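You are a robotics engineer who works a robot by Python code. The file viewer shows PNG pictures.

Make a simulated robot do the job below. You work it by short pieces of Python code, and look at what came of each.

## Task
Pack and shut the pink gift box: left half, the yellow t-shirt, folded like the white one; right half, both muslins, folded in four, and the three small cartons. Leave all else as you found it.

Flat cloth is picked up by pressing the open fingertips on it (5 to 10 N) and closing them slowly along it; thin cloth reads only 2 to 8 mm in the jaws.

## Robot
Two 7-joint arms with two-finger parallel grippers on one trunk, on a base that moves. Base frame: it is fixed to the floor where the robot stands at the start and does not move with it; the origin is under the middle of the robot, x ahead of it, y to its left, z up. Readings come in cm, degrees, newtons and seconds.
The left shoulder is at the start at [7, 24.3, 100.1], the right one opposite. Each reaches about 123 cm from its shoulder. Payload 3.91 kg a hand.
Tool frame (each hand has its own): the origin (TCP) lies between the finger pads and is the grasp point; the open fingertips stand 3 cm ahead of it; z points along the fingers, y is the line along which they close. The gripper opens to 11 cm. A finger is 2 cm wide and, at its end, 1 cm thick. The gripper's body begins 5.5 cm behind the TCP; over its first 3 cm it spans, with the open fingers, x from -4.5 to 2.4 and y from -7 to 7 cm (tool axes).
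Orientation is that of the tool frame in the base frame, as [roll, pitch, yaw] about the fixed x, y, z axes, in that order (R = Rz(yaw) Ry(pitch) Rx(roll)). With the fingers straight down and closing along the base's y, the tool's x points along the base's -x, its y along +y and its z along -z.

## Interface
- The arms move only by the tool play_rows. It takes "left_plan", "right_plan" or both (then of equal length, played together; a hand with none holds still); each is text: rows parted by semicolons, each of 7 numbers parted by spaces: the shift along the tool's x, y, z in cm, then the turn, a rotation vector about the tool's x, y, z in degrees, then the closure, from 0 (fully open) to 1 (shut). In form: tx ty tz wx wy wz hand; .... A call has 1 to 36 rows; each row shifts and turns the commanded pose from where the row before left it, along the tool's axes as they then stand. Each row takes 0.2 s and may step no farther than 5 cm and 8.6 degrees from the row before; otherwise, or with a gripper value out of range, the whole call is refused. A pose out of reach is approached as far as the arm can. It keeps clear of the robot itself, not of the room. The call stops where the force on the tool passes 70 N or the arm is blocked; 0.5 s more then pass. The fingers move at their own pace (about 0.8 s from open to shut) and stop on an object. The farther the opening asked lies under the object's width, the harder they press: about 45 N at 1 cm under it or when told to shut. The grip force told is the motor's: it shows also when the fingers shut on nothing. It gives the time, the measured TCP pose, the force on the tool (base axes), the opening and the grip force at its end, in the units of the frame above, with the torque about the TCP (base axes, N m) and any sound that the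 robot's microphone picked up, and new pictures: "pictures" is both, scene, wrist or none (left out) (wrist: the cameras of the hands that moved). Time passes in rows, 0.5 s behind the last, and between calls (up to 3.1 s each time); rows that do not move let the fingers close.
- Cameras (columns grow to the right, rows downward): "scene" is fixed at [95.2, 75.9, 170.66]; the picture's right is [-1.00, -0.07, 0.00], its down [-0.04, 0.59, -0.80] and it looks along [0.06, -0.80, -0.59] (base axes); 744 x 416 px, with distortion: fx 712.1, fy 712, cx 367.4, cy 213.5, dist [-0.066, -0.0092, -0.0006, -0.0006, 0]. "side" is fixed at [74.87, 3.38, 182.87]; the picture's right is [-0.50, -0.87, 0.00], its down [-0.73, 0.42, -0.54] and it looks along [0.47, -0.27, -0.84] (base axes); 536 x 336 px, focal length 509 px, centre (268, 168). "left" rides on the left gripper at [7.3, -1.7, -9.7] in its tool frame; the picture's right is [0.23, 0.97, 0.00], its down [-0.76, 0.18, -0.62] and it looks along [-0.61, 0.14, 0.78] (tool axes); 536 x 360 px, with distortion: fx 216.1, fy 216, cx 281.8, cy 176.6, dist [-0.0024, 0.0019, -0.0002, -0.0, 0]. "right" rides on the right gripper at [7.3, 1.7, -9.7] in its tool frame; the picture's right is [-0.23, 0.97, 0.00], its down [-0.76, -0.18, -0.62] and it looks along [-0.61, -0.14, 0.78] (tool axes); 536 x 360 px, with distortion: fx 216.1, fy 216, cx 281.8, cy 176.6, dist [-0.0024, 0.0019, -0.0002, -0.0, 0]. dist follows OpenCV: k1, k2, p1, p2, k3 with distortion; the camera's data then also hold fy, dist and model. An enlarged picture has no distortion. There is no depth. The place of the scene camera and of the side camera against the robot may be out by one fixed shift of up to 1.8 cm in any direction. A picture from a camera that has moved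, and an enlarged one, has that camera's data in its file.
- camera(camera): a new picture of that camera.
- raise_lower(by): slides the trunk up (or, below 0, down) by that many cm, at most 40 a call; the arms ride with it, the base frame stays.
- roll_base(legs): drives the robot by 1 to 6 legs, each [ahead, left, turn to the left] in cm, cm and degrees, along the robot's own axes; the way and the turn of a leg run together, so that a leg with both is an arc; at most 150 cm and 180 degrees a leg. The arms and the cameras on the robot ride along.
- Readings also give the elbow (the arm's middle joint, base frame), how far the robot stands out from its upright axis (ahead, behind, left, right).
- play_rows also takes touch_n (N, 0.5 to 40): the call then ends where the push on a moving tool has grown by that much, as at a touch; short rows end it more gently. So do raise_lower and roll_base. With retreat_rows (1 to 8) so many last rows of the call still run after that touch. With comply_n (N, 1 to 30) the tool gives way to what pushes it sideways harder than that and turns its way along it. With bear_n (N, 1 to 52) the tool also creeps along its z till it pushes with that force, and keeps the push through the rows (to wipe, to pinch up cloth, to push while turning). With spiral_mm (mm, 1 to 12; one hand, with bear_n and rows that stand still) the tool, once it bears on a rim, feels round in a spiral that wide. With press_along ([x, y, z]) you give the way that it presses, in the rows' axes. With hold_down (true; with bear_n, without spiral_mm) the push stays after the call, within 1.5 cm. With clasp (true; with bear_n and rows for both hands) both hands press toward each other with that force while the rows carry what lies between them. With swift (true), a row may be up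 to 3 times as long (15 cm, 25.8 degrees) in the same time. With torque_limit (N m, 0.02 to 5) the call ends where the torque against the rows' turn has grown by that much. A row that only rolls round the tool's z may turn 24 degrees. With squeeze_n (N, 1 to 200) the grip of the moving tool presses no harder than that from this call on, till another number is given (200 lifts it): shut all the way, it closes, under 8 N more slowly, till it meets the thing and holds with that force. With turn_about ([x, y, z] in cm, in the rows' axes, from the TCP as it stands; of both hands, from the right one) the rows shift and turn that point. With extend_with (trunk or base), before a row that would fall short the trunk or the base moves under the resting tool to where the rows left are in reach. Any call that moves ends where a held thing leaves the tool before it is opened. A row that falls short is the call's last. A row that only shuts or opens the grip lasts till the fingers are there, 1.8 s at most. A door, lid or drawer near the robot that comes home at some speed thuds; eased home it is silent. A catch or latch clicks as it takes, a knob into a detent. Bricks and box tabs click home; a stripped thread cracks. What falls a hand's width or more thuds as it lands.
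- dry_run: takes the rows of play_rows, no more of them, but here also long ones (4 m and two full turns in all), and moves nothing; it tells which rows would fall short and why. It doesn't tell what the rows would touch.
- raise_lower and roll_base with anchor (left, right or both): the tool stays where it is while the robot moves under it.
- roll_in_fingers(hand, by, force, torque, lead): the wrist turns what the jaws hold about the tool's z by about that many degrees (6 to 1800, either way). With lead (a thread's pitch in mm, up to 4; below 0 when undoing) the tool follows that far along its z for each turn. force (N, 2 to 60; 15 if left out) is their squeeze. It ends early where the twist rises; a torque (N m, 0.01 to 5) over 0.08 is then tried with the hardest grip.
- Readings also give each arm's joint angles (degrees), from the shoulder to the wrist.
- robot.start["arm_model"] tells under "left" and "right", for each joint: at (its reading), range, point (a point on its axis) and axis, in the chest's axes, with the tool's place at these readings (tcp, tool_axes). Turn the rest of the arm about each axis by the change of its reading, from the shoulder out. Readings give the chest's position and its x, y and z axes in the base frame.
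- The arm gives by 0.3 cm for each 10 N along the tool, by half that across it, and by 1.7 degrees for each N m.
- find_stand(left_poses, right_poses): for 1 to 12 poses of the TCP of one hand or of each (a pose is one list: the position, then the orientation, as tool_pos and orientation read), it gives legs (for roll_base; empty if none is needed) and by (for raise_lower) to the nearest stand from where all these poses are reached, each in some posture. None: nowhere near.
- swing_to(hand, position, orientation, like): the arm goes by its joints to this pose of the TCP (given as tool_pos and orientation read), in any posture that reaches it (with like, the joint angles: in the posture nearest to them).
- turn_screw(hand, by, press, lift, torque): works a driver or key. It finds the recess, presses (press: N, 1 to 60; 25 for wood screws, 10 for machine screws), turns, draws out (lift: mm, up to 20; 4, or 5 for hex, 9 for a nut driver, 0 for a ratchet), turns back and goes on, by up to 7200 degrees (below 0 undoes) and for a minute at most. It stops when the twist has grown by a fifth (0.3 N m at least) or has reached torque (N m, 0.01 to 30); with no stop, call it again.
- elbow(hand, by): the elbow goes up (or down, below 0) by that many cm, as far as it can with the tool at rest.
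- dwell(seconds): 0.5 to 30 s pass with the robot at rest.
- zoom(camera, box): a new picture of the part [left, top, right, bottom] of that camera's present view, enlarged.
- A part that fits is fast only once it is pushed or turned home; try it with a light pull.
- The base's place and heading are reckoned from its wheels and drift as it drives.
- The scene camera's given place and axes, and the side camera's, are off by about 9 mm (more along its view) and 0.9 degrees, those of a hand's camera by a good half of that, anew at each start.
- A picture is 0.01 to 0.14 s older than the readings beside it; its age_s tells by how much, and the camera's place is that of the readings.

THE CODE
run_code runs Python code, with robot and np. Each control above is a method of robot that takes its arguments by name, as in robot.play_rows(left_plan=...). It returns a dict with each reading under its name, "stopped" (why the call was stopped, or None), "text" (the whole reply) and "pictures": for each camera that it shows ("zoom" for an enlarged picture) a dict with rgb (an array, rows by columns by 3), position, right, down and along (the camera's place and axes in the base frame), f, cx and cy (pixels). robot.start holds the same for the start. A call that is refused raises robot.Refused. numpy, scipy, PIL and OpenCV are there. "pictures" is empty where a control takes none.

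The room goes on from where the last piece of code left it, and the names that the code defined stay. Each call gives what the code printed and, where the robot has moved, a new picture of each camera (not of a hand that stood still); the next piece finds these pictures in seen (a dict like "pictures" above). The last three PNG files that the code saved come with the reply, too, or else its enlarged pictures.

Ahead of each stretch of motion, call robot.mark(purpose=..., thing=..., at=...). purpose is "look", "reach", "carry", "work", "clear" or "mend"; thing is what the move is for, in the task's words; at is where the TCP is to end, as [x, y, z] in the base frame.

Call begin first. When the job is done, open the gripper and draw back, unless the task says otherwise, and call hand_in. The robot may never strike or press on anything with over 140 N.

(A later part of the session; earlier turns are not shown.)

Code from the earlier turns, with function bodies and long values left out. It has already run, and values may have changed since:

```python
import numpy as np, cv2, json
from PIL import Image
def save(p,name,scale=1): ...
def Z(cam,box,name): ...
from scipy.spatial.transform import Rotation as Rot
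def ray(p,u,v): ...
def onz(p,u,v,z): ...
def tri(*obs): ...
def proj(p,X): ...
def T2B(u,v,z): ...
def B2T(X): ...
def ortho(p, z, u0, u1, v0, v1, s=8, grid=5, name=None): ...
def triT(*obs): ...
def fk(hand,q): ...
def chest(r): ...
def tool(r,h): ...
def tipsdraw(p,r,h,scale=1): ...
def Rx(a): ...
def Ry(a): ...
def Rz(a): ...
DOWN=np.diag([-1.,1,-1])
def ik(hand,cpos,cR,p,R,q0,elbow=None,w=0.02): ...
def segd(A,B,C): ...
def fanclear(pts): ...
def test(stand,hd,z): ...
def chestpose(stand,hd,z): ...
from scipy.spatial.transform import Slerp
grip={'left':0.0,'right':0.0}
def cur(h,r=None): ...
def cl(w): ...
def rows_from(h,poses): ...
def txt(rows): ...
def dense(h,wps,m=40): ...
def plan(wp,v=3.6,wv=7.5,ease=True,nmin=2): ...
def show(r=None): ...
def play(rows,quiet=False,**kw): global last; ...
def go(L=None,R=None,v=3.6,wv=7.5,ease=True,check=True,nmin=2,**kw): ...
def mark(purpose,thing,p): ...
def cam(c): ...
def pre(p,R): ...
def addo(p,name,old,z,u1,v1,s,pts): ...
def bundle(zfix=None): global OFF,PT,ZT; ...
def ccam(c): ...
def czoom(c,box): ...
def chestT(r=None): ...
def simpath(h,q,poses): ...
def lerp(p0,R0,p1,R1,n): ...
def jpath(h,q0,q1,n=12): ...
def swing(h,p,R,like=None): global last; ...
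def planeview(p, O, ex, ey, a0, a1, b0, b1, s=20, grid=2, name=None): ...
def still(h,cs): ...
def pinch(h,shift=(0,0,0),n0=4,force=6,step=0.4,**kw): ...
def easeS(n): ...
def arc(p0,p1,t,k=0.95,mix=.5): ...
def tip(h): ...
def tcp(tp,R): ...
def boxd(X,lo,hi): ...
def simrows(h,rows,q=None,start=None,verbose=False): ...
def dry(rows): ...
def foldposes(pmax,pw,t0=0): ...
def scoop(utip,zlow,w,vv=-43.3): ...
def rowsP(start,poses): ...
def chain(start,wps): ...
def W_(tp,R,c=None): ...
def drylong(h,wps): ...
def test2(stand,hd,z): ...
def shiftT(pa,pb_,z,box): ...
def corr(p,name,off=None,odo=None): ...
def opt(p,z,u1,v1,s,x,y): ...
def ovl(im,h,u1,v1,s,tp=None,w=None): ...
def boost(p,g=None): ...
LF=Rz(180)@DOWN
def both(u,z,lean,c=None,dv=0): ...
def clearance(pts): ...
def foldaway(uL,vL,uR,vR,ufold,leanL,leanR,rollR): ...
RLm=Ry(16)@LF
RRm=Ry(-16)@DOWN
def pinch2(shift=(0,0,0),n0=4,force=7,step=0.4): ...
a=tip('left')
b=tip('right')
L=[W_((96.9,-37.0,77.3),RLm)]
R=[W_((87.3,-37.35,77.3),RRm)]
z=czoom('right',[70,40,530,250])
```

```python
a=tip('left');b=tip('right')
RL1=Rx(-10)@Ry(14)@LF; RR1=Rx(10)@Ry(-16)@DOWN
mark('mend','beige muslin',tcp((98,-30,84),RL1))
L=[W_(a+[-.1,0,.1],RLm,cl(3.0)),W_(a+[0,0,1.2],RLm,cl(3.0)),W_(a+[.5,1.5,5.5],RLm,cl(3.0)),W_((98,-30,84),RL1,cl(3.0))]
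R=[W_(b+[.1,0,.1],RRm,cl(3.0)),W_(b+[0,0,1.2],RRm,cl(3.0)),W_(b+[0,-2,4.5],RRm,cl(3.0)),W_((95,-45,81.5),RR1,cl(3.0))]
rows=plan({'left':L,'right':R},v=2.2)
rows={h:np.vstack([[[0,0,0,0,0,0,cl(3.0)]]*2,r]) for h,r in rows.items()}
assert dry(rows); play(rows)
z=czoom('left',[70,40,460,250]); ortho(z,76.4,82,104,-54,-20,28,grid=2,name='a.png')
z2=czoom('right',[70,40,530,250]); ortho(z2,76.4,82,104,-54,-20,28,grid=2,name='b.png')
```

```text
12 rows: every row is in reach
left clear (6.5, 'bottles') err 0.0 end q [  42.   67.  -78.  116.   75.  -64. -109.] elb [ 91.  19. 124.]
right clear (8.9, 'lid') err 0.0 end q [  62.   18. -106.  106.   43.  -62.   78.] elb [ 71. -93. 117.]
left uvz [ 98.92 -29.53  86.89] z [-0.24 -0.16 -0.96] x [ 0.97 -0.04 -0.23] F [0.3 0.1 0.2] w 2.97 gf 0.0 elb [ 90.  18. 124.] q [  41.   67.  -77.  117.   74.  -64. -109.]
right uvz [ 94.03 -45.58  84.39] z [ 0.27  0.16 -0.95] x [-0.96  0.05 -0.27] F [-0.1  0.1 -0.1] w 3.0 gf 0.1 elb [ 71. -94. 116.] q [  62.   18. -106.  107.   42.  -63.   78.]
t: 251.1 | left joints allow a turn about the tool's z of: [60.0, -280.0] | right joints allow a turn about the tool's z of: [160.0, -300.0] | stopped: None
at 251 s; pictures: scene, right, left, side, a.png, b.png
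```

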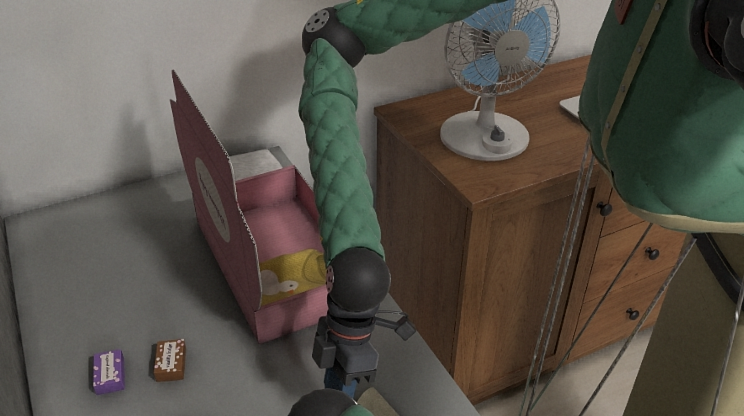

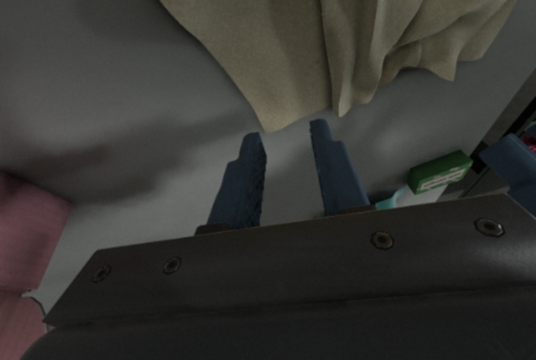

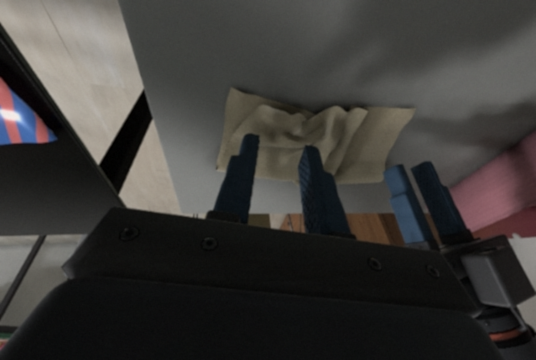

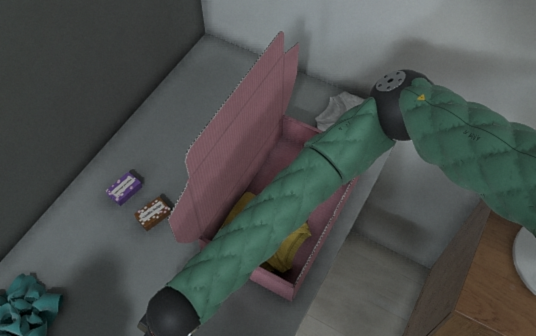

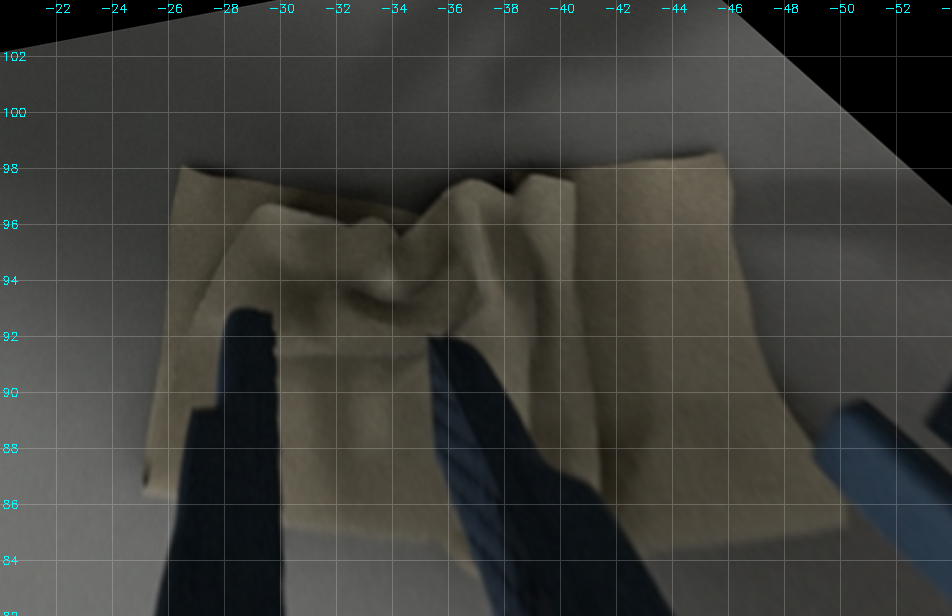

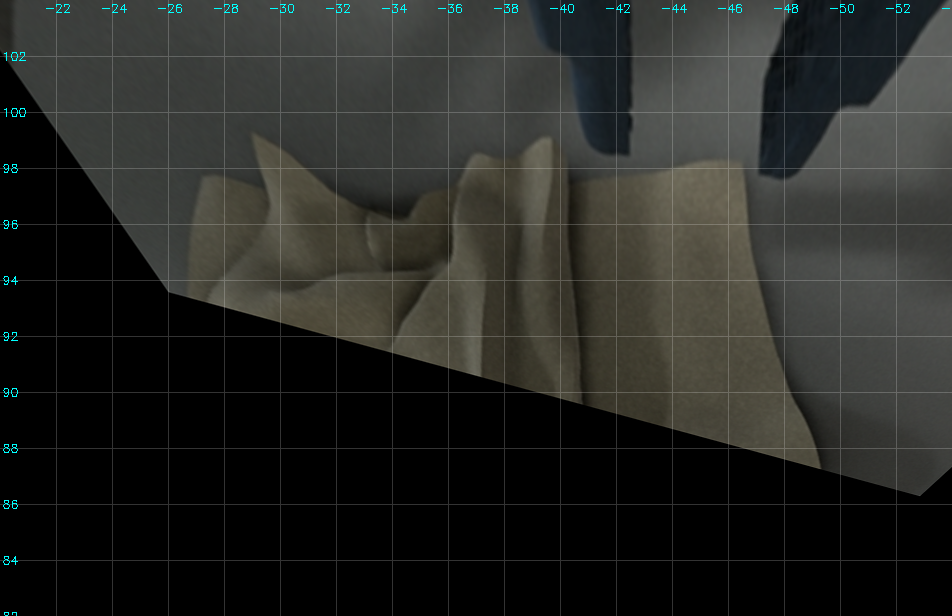

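```python
RL2=Rx(-12)@LF; RR2=Rx(12)@DOWN
L=[W_((96.1,-31.3,79.5),RL2,cl(.3)),W_((95.8,-31.3,76.9),RL2,cl(.3))]
R=[W_((96.6,-44.3,78.8),RR2,cl(.3)),W_((96.8,-44.2,76.9),RR2,cl(.3))]
mark('mend','beige muslin',tcp((96.8,-26,76.5),RL2))
go(L=L,R=R,v=1.8)
z=czoom('left',[70,40,460,250]); ortho(z,76.4,82,104,-54,-20,28,grid=2,name='a.png')
z2=czoom('right',[100,0,530,250]); ortho(z2,76.4,82,104,-54,-20,28,grid=2,name='b.png')
```

```text
7 rows: every row is in reach
left clear (8.6, 'bottles') err 0.0 end q [ 34.  64. -80. 118.  49. -56. -95.] elb [ 89.  18. 120.]
right clear (3.0, 'lid') err 0.0 end q [  61.   13. -104.   93.   65.  -62.   61.] elb [ 73. -89. 115.]
left uvz [ 95.82 -30.67  79.83] z [-0.   -0.21 -0.98] x [ 1. -0. -0.] F [ 0.1 -0.1  0.3] w 0.21 gf 0.1 elb [ 89.  18. 121.] q [ 34.  65. -80. 119.  49. -55. -95.]
right uvz [ 96.84 -44.74  79.81] z [ 0.    0.21 -0.98] x [-1.    0.01  0.  ] F [-0.4  0.1  0.3] w 0.36 gf 0.1 elb [ 73. -90. 116.] q [  61.   13. -105.   94.   64.  -62.   63.]
t: 253.5 | left joints allow a turn about the tool's z of: [80.0, -340.0] | right joints allow a turn about the tool's z of: [150.0, -240.0] | stopped: None
at 254 s; pictures: scene, right, left, side, a.png, b.png
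```

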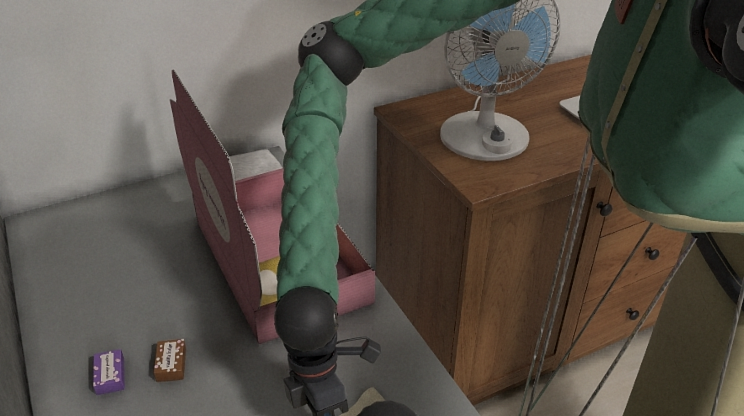

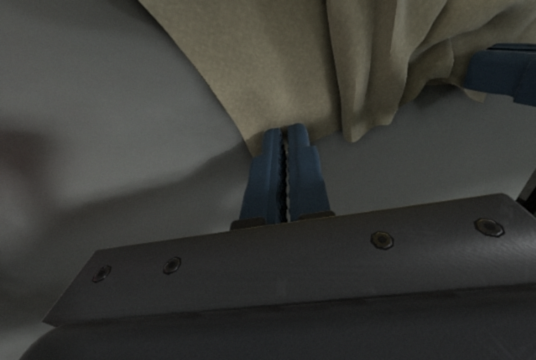

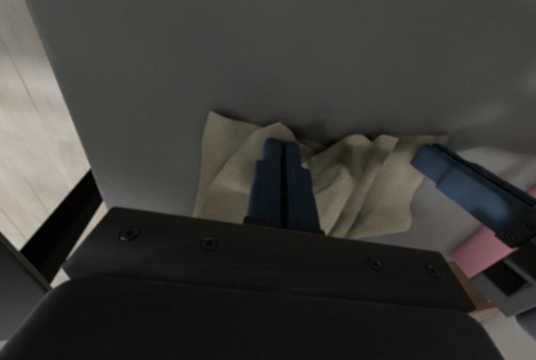

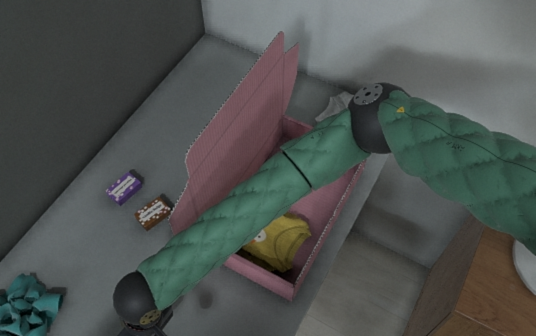

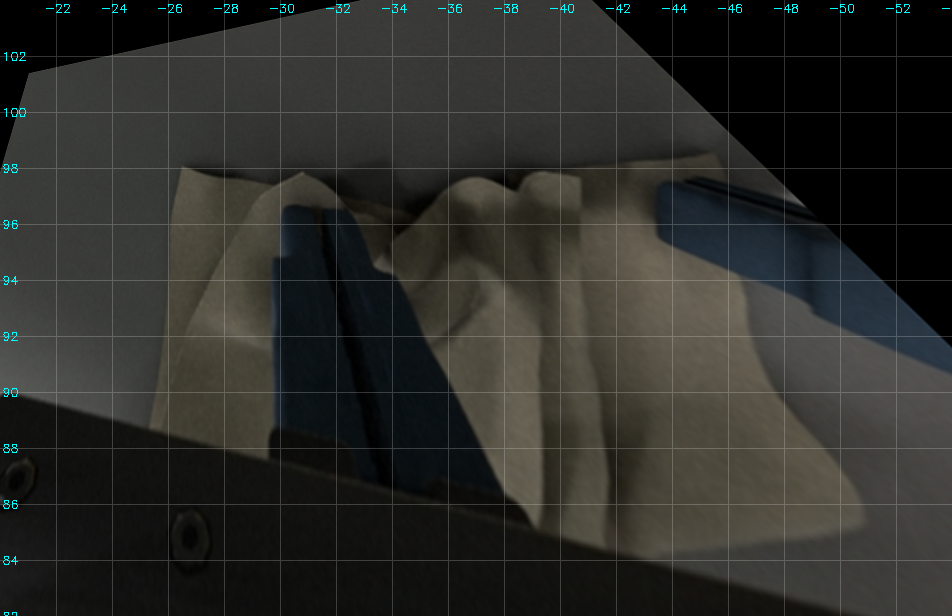

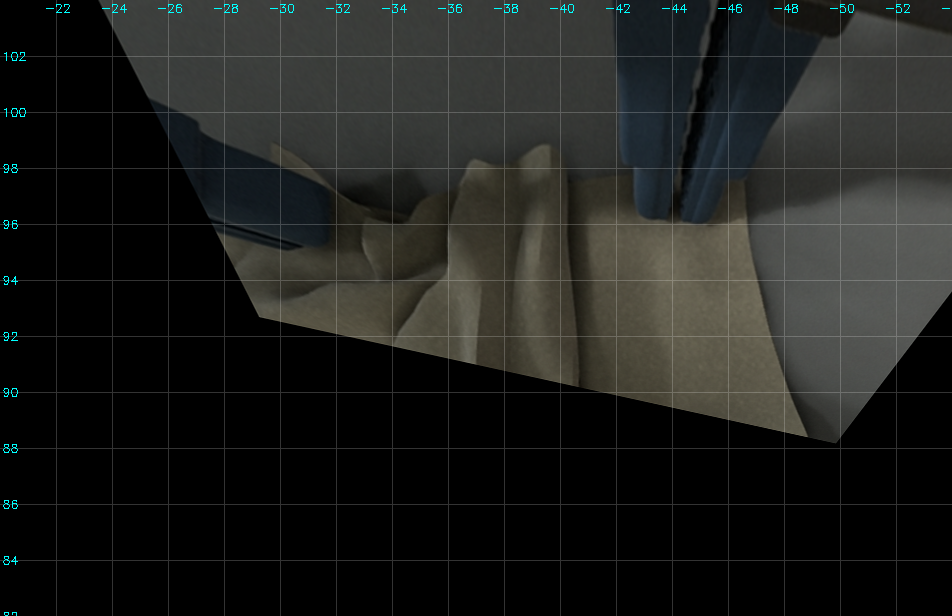

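```python
def drag2(dL,dR,n=9,n0=3,force=3,RLn=None,RRn=None):
    rows={}
    for h,d,Rn in(('left',dL,RLn),('right',dR,RRn)):
        if d is None: continue
        p,R=cur(h);t0=tip(h);Rn=R if Rn is None else Rn
        sl=Slerp([0,1],Rot.from_matrix([R,Rn]))
        poses=[(p,R,grip[h])]*n0
        for k in range(1,n+1):
            f=k/n;f=f*f*(3-2*f)*.5+.5*f;Rk=sl(f).as_matrix()
            poses.append((tcp(t0+np.array(d)*f,Rk),Rk,grip[h]))
        rows[h]=rows_from(h,poses)
    assert dry(rows)
    return play(rows,bear_n=force)
try: Rot
except NameError:
    from scipy.spatial.transform import Rotation as Rot
drag2((0.7,6.7,0),(-0.2,-3.1,0),RRn=Rx(6)@DOWN)
z=czoom('left',[70,40,536,280]); ortho(z,76.4,82,104,-54,-20,28,grid=2,name='a.png')
z2=czoom('right',[100,0,536,250]); ortho(z2,76.4,82,104,-54,-20,28,grid=2,name='b.png')
```

```text
12 rows: every row is in reach
left clear (8.5, 'bottles') err 0.0 end q [  33.   71.  -80.  118.   52.  -50. -100.] elb [ 87.  22. 124.]
right clear (2.7, 'lid') err 0.0 end q [  63.   13. -107.   94.   63.  -65.   63.] elb [ 74. -90. 117.]
left uvz [ 96.46 -24.32  79.34] z [-0.   -0.22 -0.98] x [ 1. -0. -0.] F [-0.1 -4.6  9.6] w 0.12 gf 0.1 elb [ 87.  22. 124.] q [  32.   71.  -80.  118.   51.  -49. -100.]
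right uvz [ 96.62 -47.3   79.32] z [ 0.    0.11 -0.99] x [-1.  0. -0.] F [-0.3  2.   3.9] w 0.36 gf 0.0 elb [ 73. -90. 116.] q [  62.   13. -107.   94.   62.  -65.   64.]
t: 256.4 | left joints allow a turn about the tool's z of: [80.0, -350.0] | right joints allow a turn about the tool's z of: [150.0, -240.0] | stopped: None
at 256 s; pictures: scene, right, left, side, a.png, b.png
```

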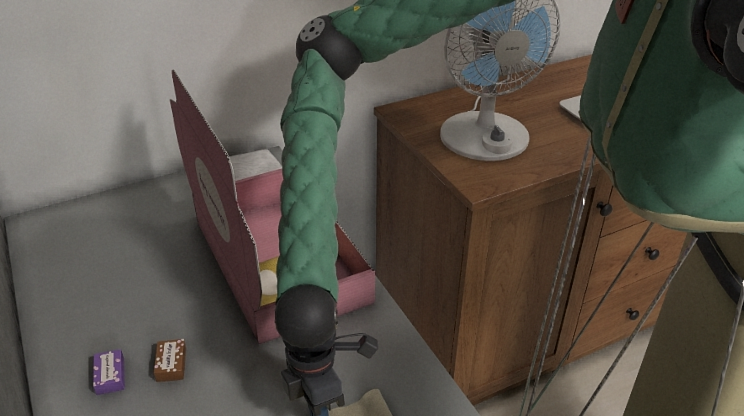

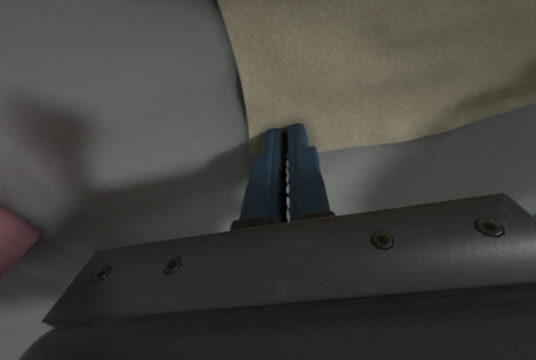

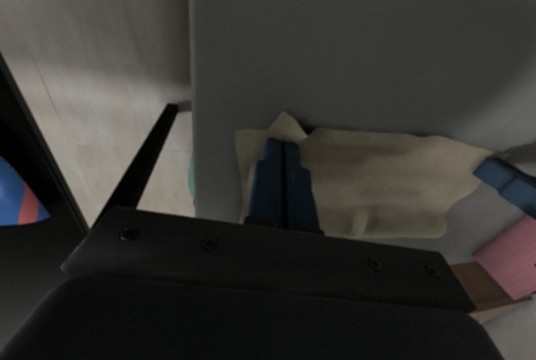

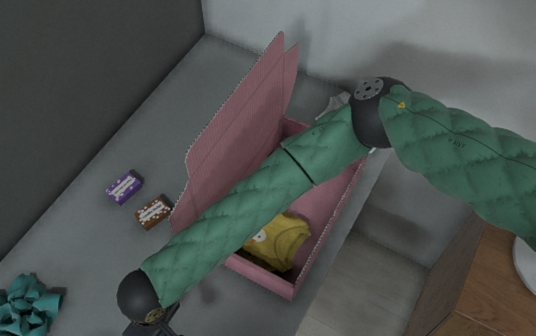

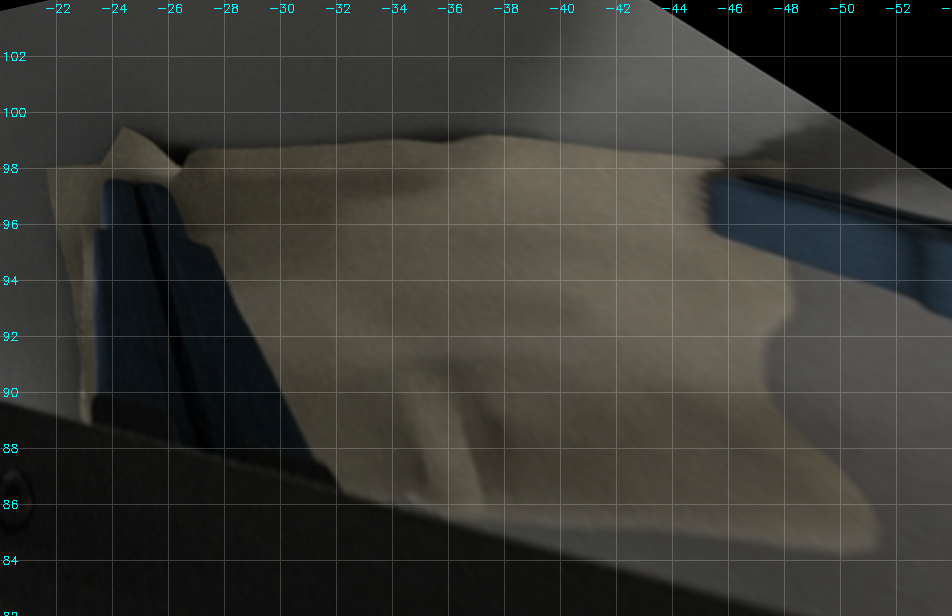

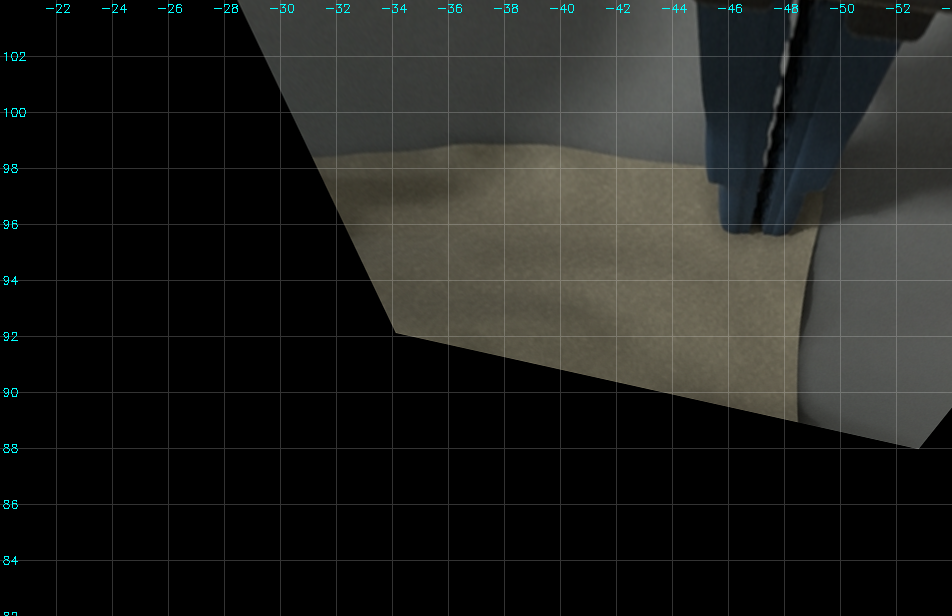

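```python
a=tip('left');b=tip('right');print(a,b)
L=[W_(a+[0,0,1.2],cur('left')[1],cl(.3)),W_((97.2,-26.5,81.5),Rx(-6)@Ry(6)@LF,cl(2.6))]
R=[W_(b+[0,0,1.2],cur('right')[1],cl(.3)),W_((91,-42,83),Ry(-14)@Rx(4)@DOWN,cl(6))]
mark('mend','beige muslin',L[-1][0])
go(L=L,R=R,v=2.4)
z=czoom('left',[140,40,536,300]); ortho(z,76.4,82,104,-54,-20,28,grid=2,name='a.png')
z2=czoom('right',[100,0,536,250]); ortho(z2,76.4,82,104,-54,-20,28,grid=2,name='b.png')
```

```text
[ 96.45320126 -24.97395076  76.41111644] [ 96.63081851 -46.97471895  76.33756528]
7 rows: every row is in reach
left clear (8.7, 'bottles') err 0.0 end q [  38.   69.  -79.  119.   62.  -63. -103.] elb [ 89.  20. 124.]
right clear (2.8, 'lid') err 0.0 end q [  63.   14. -108.  110.   43.  -71.   82.] elb [ 73. -90. 117.]
left uvz [ 97.51 -26.04  84.13] z [-0.1  -0.1  -0.99] x [ 1.   -0.01 -0.1 ] F [ 0.  -0.1 -0.1] w 2.64 gf 0.2 elb [ 89.  20. 125.] q [  38.   69.  -78.  120.   61.  -63. -102.]
right uvz [ 90.26 -42.33  85.8 ] z [ 0.24  0.06 -0.97] x [-0.97 -0.   -0.24] F [-0.1 -0.1  0.1] w 5.97 gf 0.0 elb [ 73. -91. 117.] q [  64.   13. -109.  110.   42.  -72.   83.]
t: 258.2 | left joints allow a turn about the tool's z of: [70.0, -280.0] | right joints allow a turn about the tool's z of: [150.0, -290.0] | stopped: None
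at 258 s; pictures: scene, right, left, side, a.png, b.png
```

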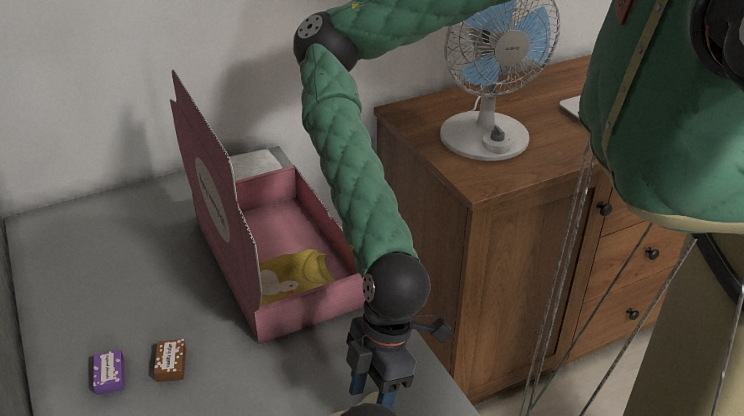

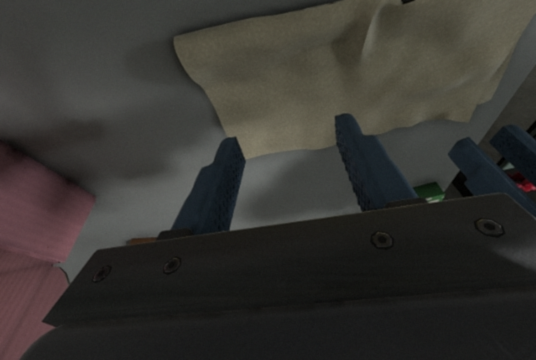

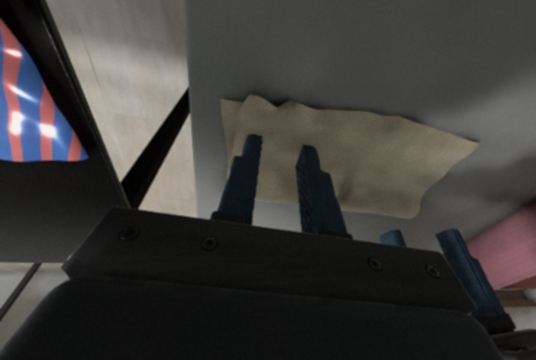

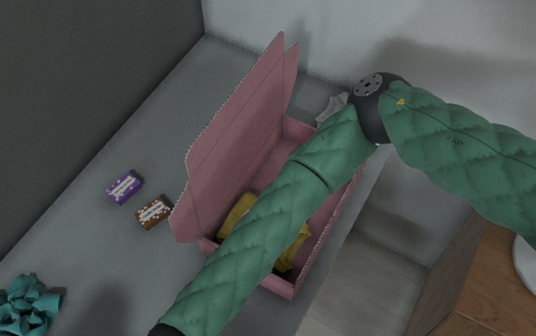

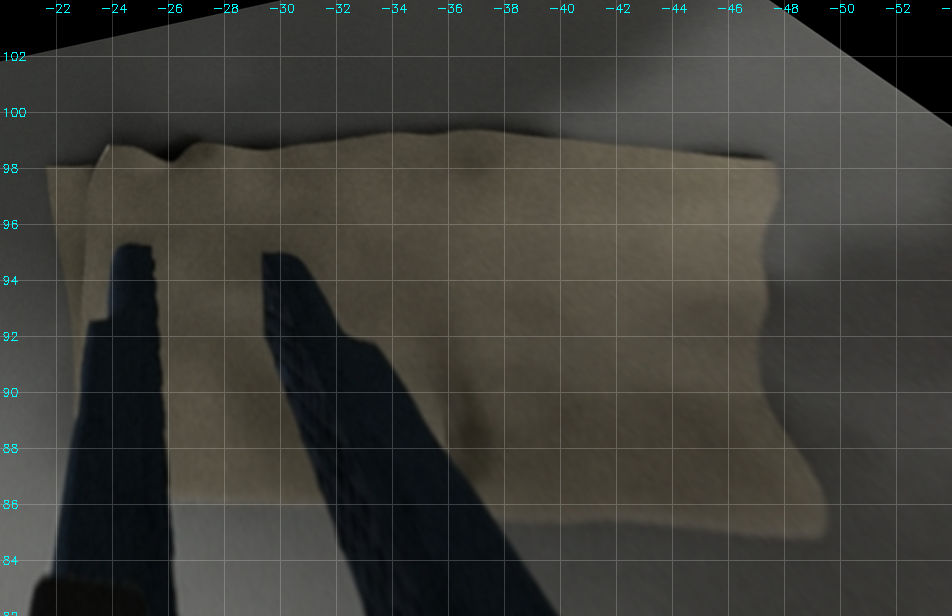

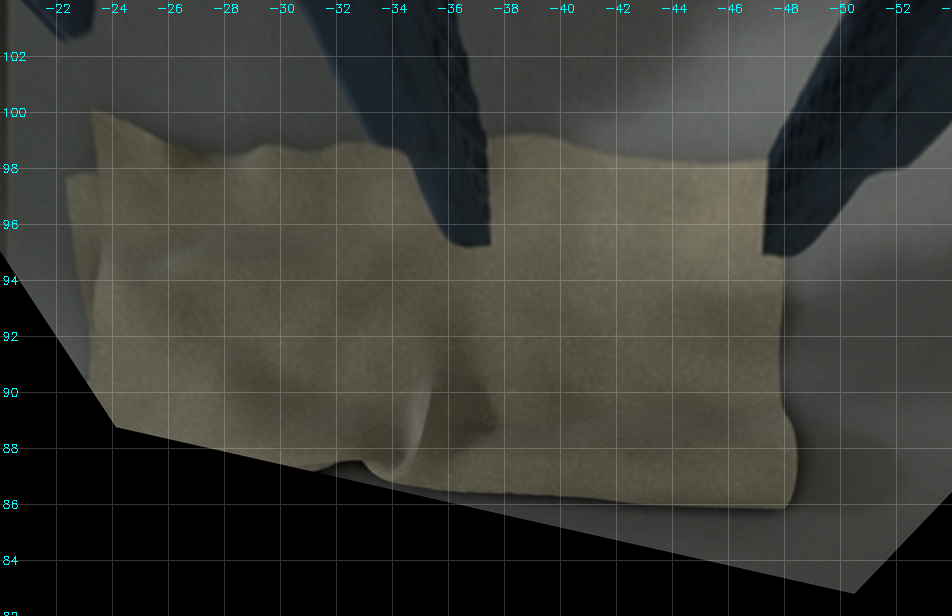

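```python
RLm=Ry(15)@LF;RRm=Ry(-15)@DOWN
L=[W_((96.6,-33.5,81),RLm,cl(6)),W_((96.4,-35.2,77.1),RLm,cl(6))]
R=[W_((88.3,-36.5,81),RRm,cl(6)),W_((88.3,-35.5,77.1),RRm,cl(6))]
mark('reach','beige muslin',L[-1][0])
go(L=L,R=R,v=2.4)
z=czoom('left',[60,40,500,300]); im=ortho(z,76.4,82,104,-54,-20,28,grid=2); ovl(im,'left',104,-20,28);ovl(im,'right',104,-20,28);Image.fromarray(im).save('a.png')
```

```text
7 rows: every row is in reach
left clear (6.6, 'bottles') err 0.0 end q [  41.   55.  -80.  109.   68.  -74. -101.] elb [ 94.  11. 116.]
right clear (13.0, 'lid') err 0.0 end q [  58.    6. -112.  104.   36.  -75.   88.] elb [ 75. -83. 112.]
left uvz [ 97.12 -35.11  80.01] z [-0.26 -0.   -0.96] x [ 0.96  0.   -0.26] F [ 0.4 -0.3  0.1] w 6.03 gf 0.1 elb [ 93.  11. 117.] q [  40.   56.  -80.  110.   68.  -74. -101.]
right uvz [ 87.55 -35.56  80.01] z [ 0.26 -0.   -0.97] x [-0.97 -0.   -0.26] F [-0.   0.1  0.2] w 5.97 gf 0.1 elb [ 75. -83. 112.] q [  58.    6. -112.  104.   36.  -76.   89.]
t: 260.1 | left joints allow a turn about the tool's z of: [70.0, -310.0] | right joints allow a turn about the tool's z of: [150.0, -300.0] | stopped: None
at 260 s; pictures: scene, right, left, side, a.png
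```

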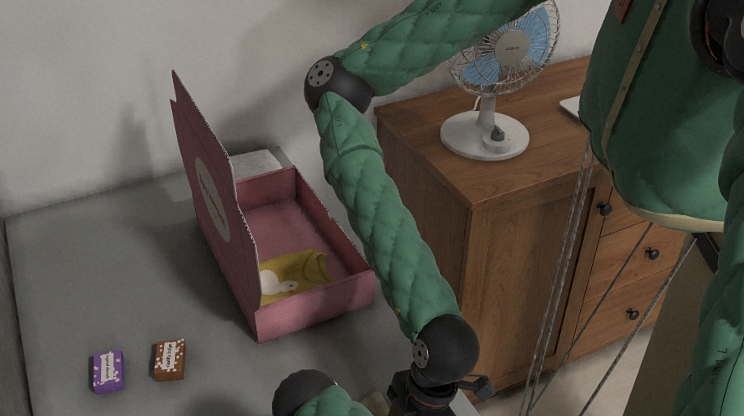

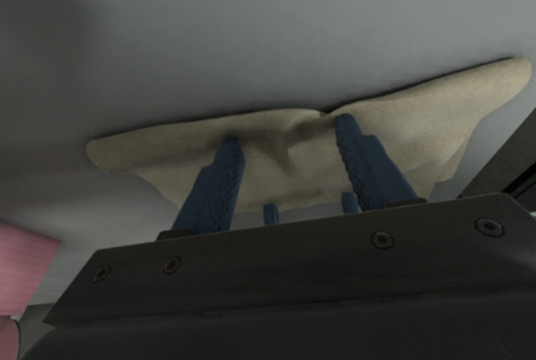

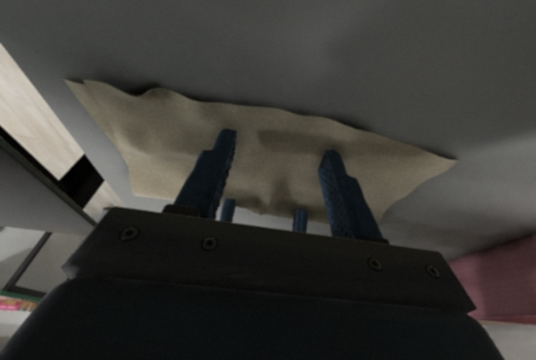

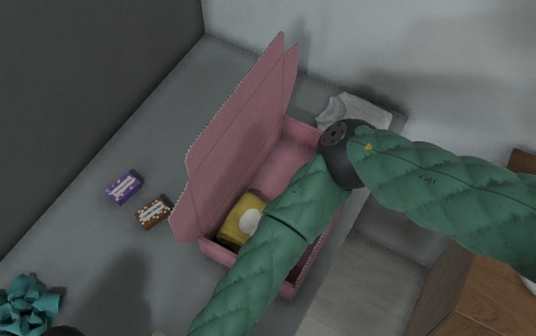

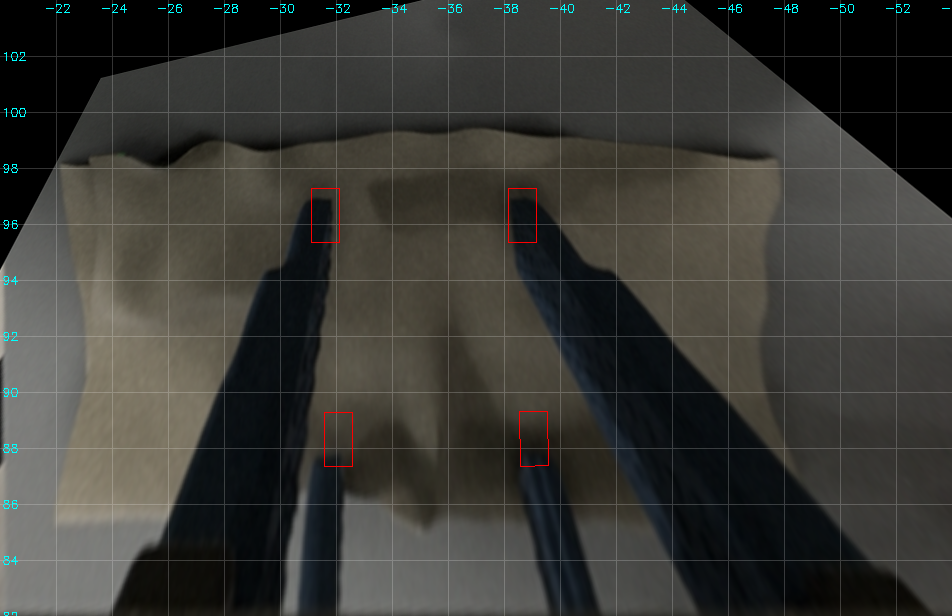

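```python
def pinch2(shift=(0,0,0),n0=4,force=7,step=0.5,pre={}):
    rows={}
    for h in('left','right'):
        p,R=cur(h);w0=11*(1-grip[h]);ws=list(np.arange(w0-step,0.65,-step))+[0]
        p=p+np.array(pre.get(h,(0,0,0)),float)
        poses=[(p,R,grip[h])]*n0+[(p+np.array(shift)*(w0-max(w,.4))/(w0-.4),R,cl(w)) for w in ws];poses+=[poses[-1]]*2
        rows[h]=rows_from(h,poses)
    return play(rows,bear_n=force)
mark('work','beige muslin',cur('left')[0]+[0,-1.5,-.7])
pinch2((0,-1.5,0),pre={'right':(0.5,0.1,0),'left':(0.1,-.1,0)})
z=czoom('left',[120,50,460,278]); save(boost(z),'a.png',2)
z=czoom('right',[100,30,500,298]); save(boost(z),'b.png',2)
```

```text
left uvz [ 96.99 -36.72  79.37] z [-0.26  0.   -0.97] x [ 0.97 -0.   -0.26] F [-0.5  0.5  6.8] w 0.3 gf 44.9 elb [ 93.   9. 116.] q [  40.   54.  -80.  109.   67.  -74. -101.]
right uvz [ 88.34 -36.78  79.32] z [ 0.26  0.01 -0.97] x [-0.97 -0.   -0.26] F [-0.7  1.4  7.1] w 0.33 gf 13.6 elb [ 74. -84. 112.] q [  58.    7. -112.  104.   36.  -74.   87.]
t: 264.0 | left joints allow a turn about the tool's z of: [70.0, -310.0] | right joints allow a turn about the tool's z of: [150.0, -290.0] | stopped: None
at 264 s; pictures: scene, right, left, side, a.png, b.png
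```

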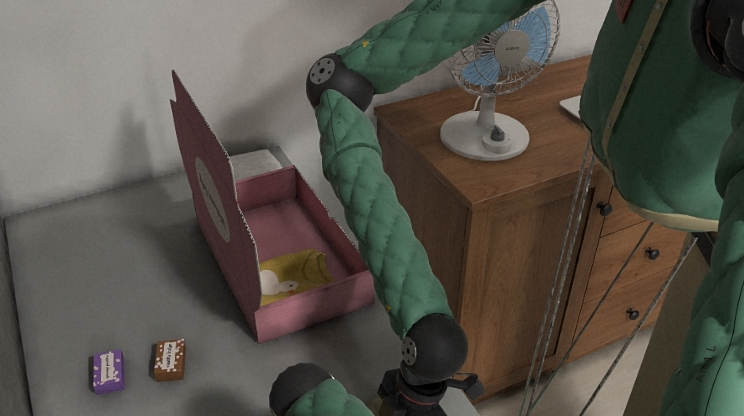

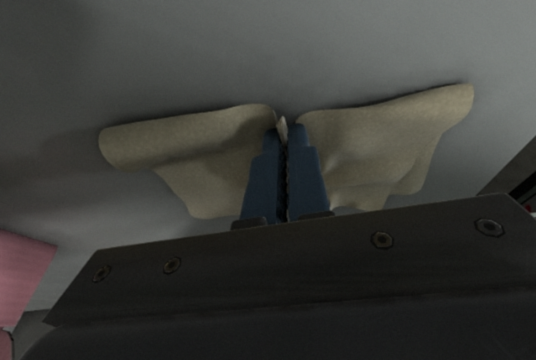

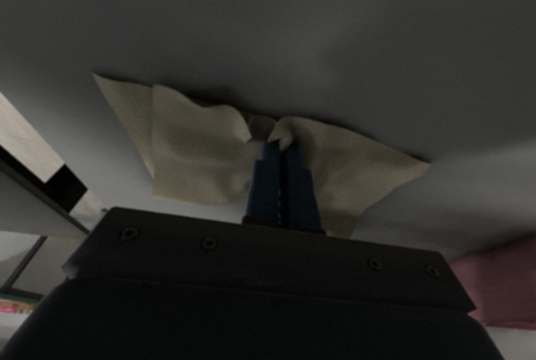

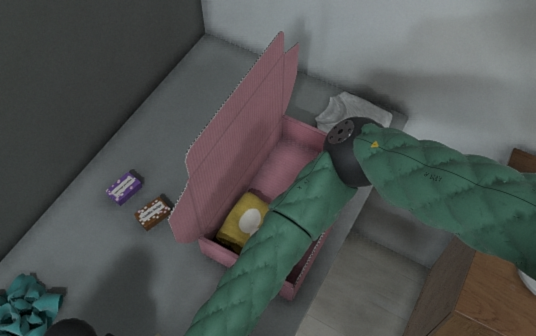

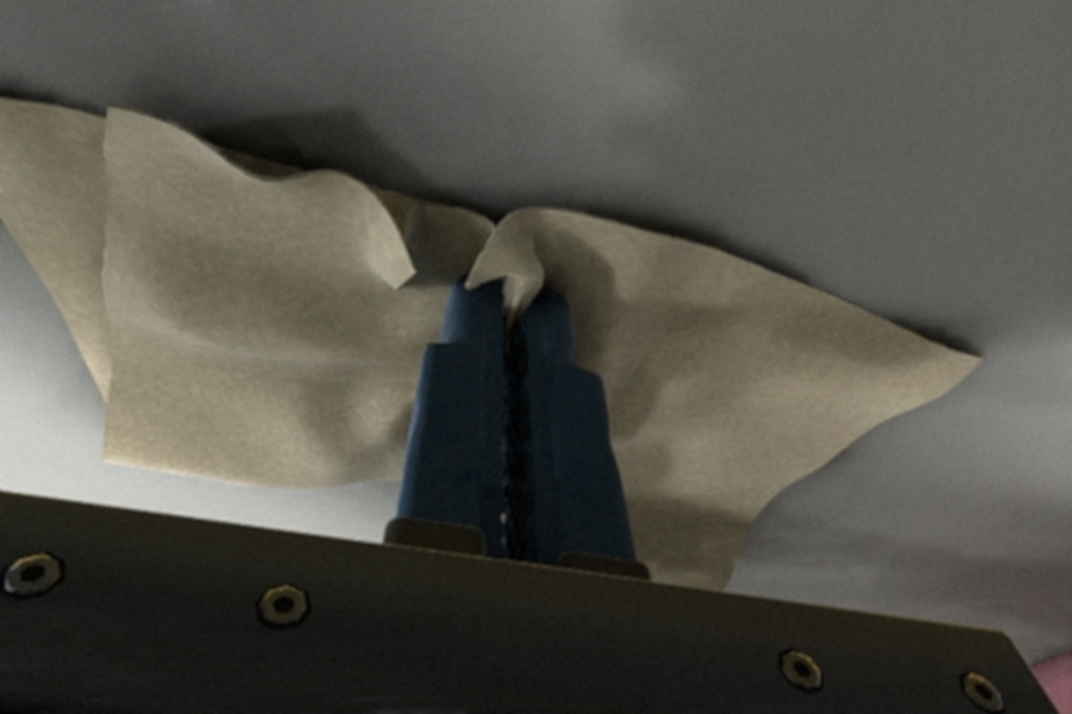

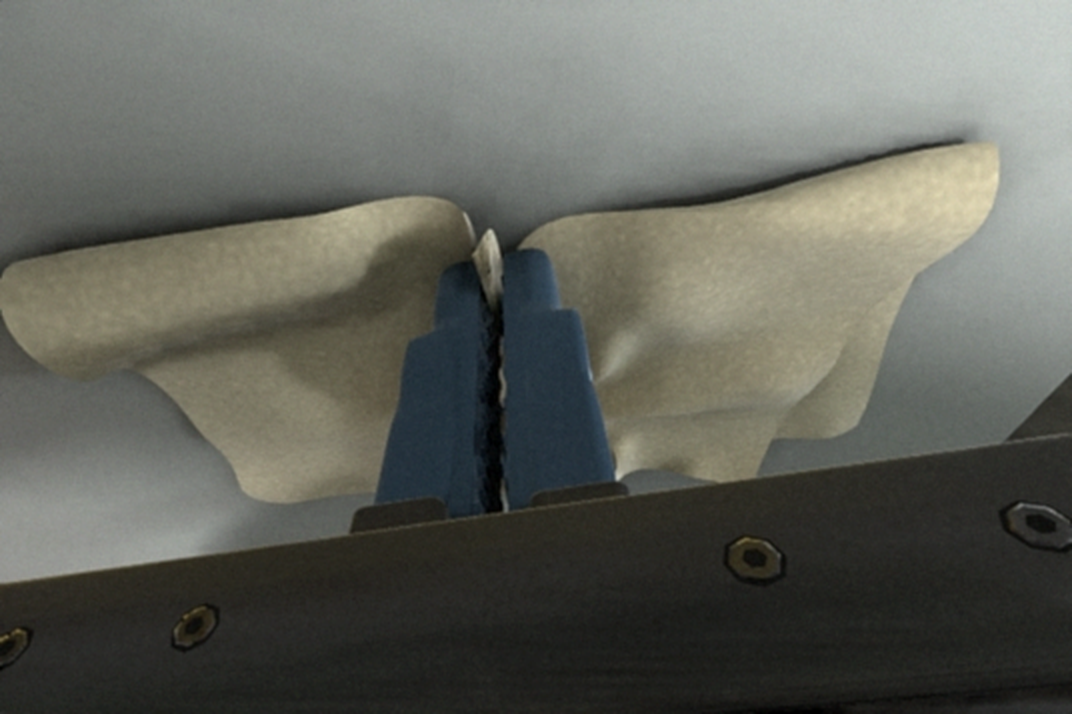

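```python
z=czoom('left',[60,40,500,300]); im=ortho(z,76.4,82,104,-54,-20,28,grid=2); ovl(im,'left',104,-20,28);ovl(im,'right',104,-20,28);Image.fromarray(im).save('a.png')
z=czoom('left',[225,100,335,174]); save(boost(z),'b.png',2)
z=czoom('right',[60,40,500,300]); im=ortho(z,76.4,82,104,-54,-20,28,grid=2,name='c.png')
```

```text
at 264 s; pictures: a.png, b.png, c.png
```

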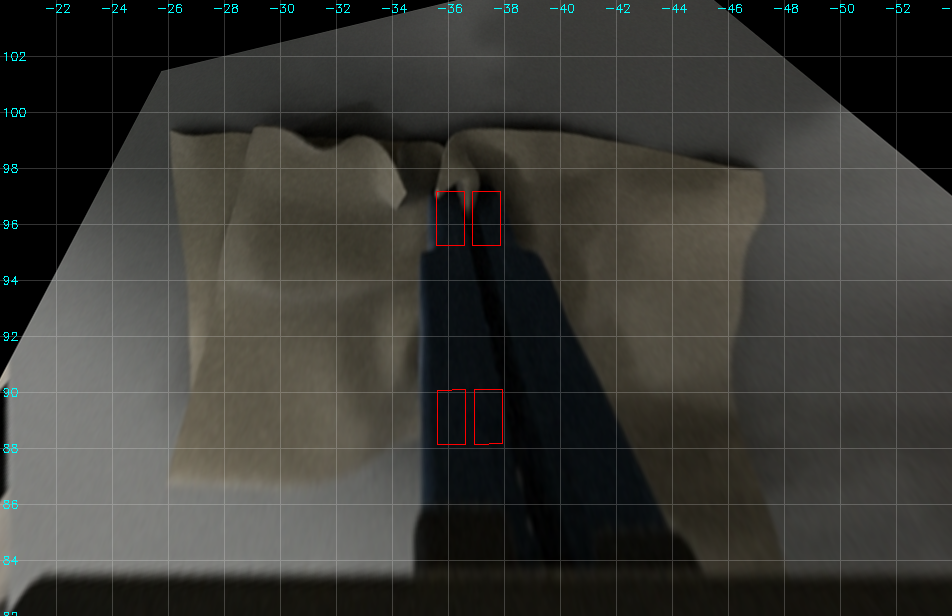

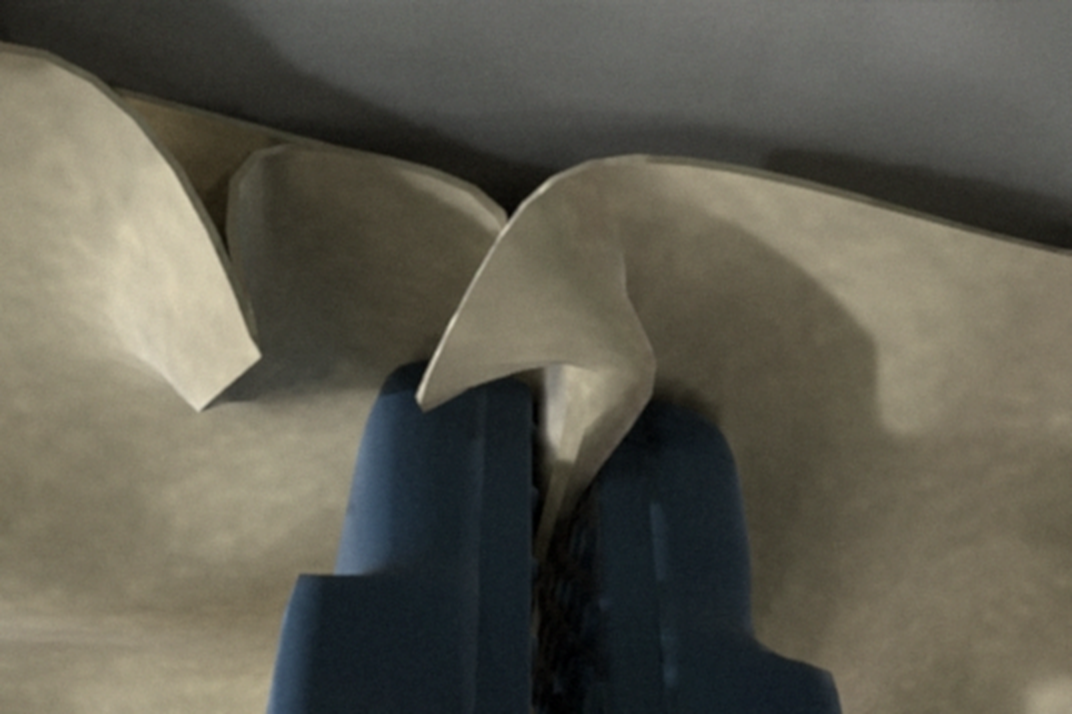

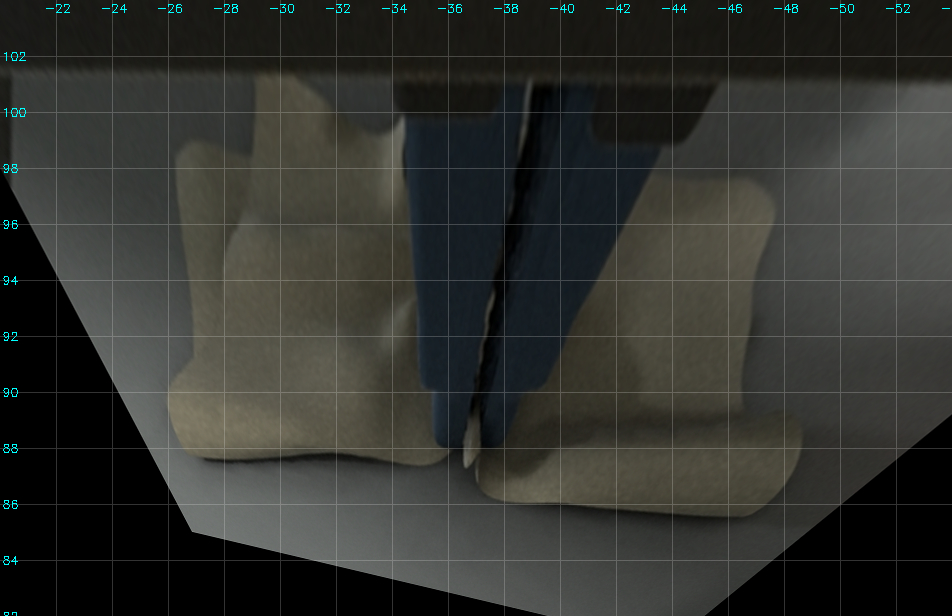

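```python
a=tip('left');b=tip('right');print(a,b)
L=[W_(a+[0,0,6.5],RLm)];R=[W_(b+[0,0,6.5],RRm)]
mark('work','beige muslin',L[-1][0])
go(L=L,R=R,v=1.7)
z=czoom('left',[150,40,400,208]); save(boost(z),'a.png',2)
z=czoom('right',[130,15,450,230]); save(boost(z),'b.png',2)
```

```text
[ 96.21032465 -36.71258385  76.47358652] [ 89.12454715 -36.75648385  76.42369239]
6 rows: every row is in reach
left clear (6.7, 'bottles') err 0.0 end q [ 43.  56. -78. 114.  70. -78. -99.] elb [ 94.  11. 118.]
right clear (14.3, 'lid') err 0.0 end q [  61.    7. -109.  109.   40.  -78.   87.] elb [ 76. -85. 115.]
left uvz [ 96.97 -36.72  85.67] z [-0.26  0.   -0.97] x [ 0.97 -0.   -0.26] F [-0.1  0.1 -0.4] w 0.3 gf 45.0 elb [ 94.  11. 118.] q [ 43.  56. -78. 115.  70. -78. -98.]
right uvz [ 88.31 -36.81  85.46] z [ 0.26 -0.01 -0.97] x [-0.97  0.   -0.26] F [ 0.1  0.  -0.2] w 0.33 gf 12.2 elb [ 75. -85. 115.] q [  61.    7. -110.  109.   39.  -80.   88.]
t: 265.7 | left joints allow a turn about the tool's z of: [70.0, -290.0] | right joints allow a turn about the tool's z of: [150.0, -170.0] | stopped: None
at 266 s; pictures: scene, right, left, side, a.png, b.png
```

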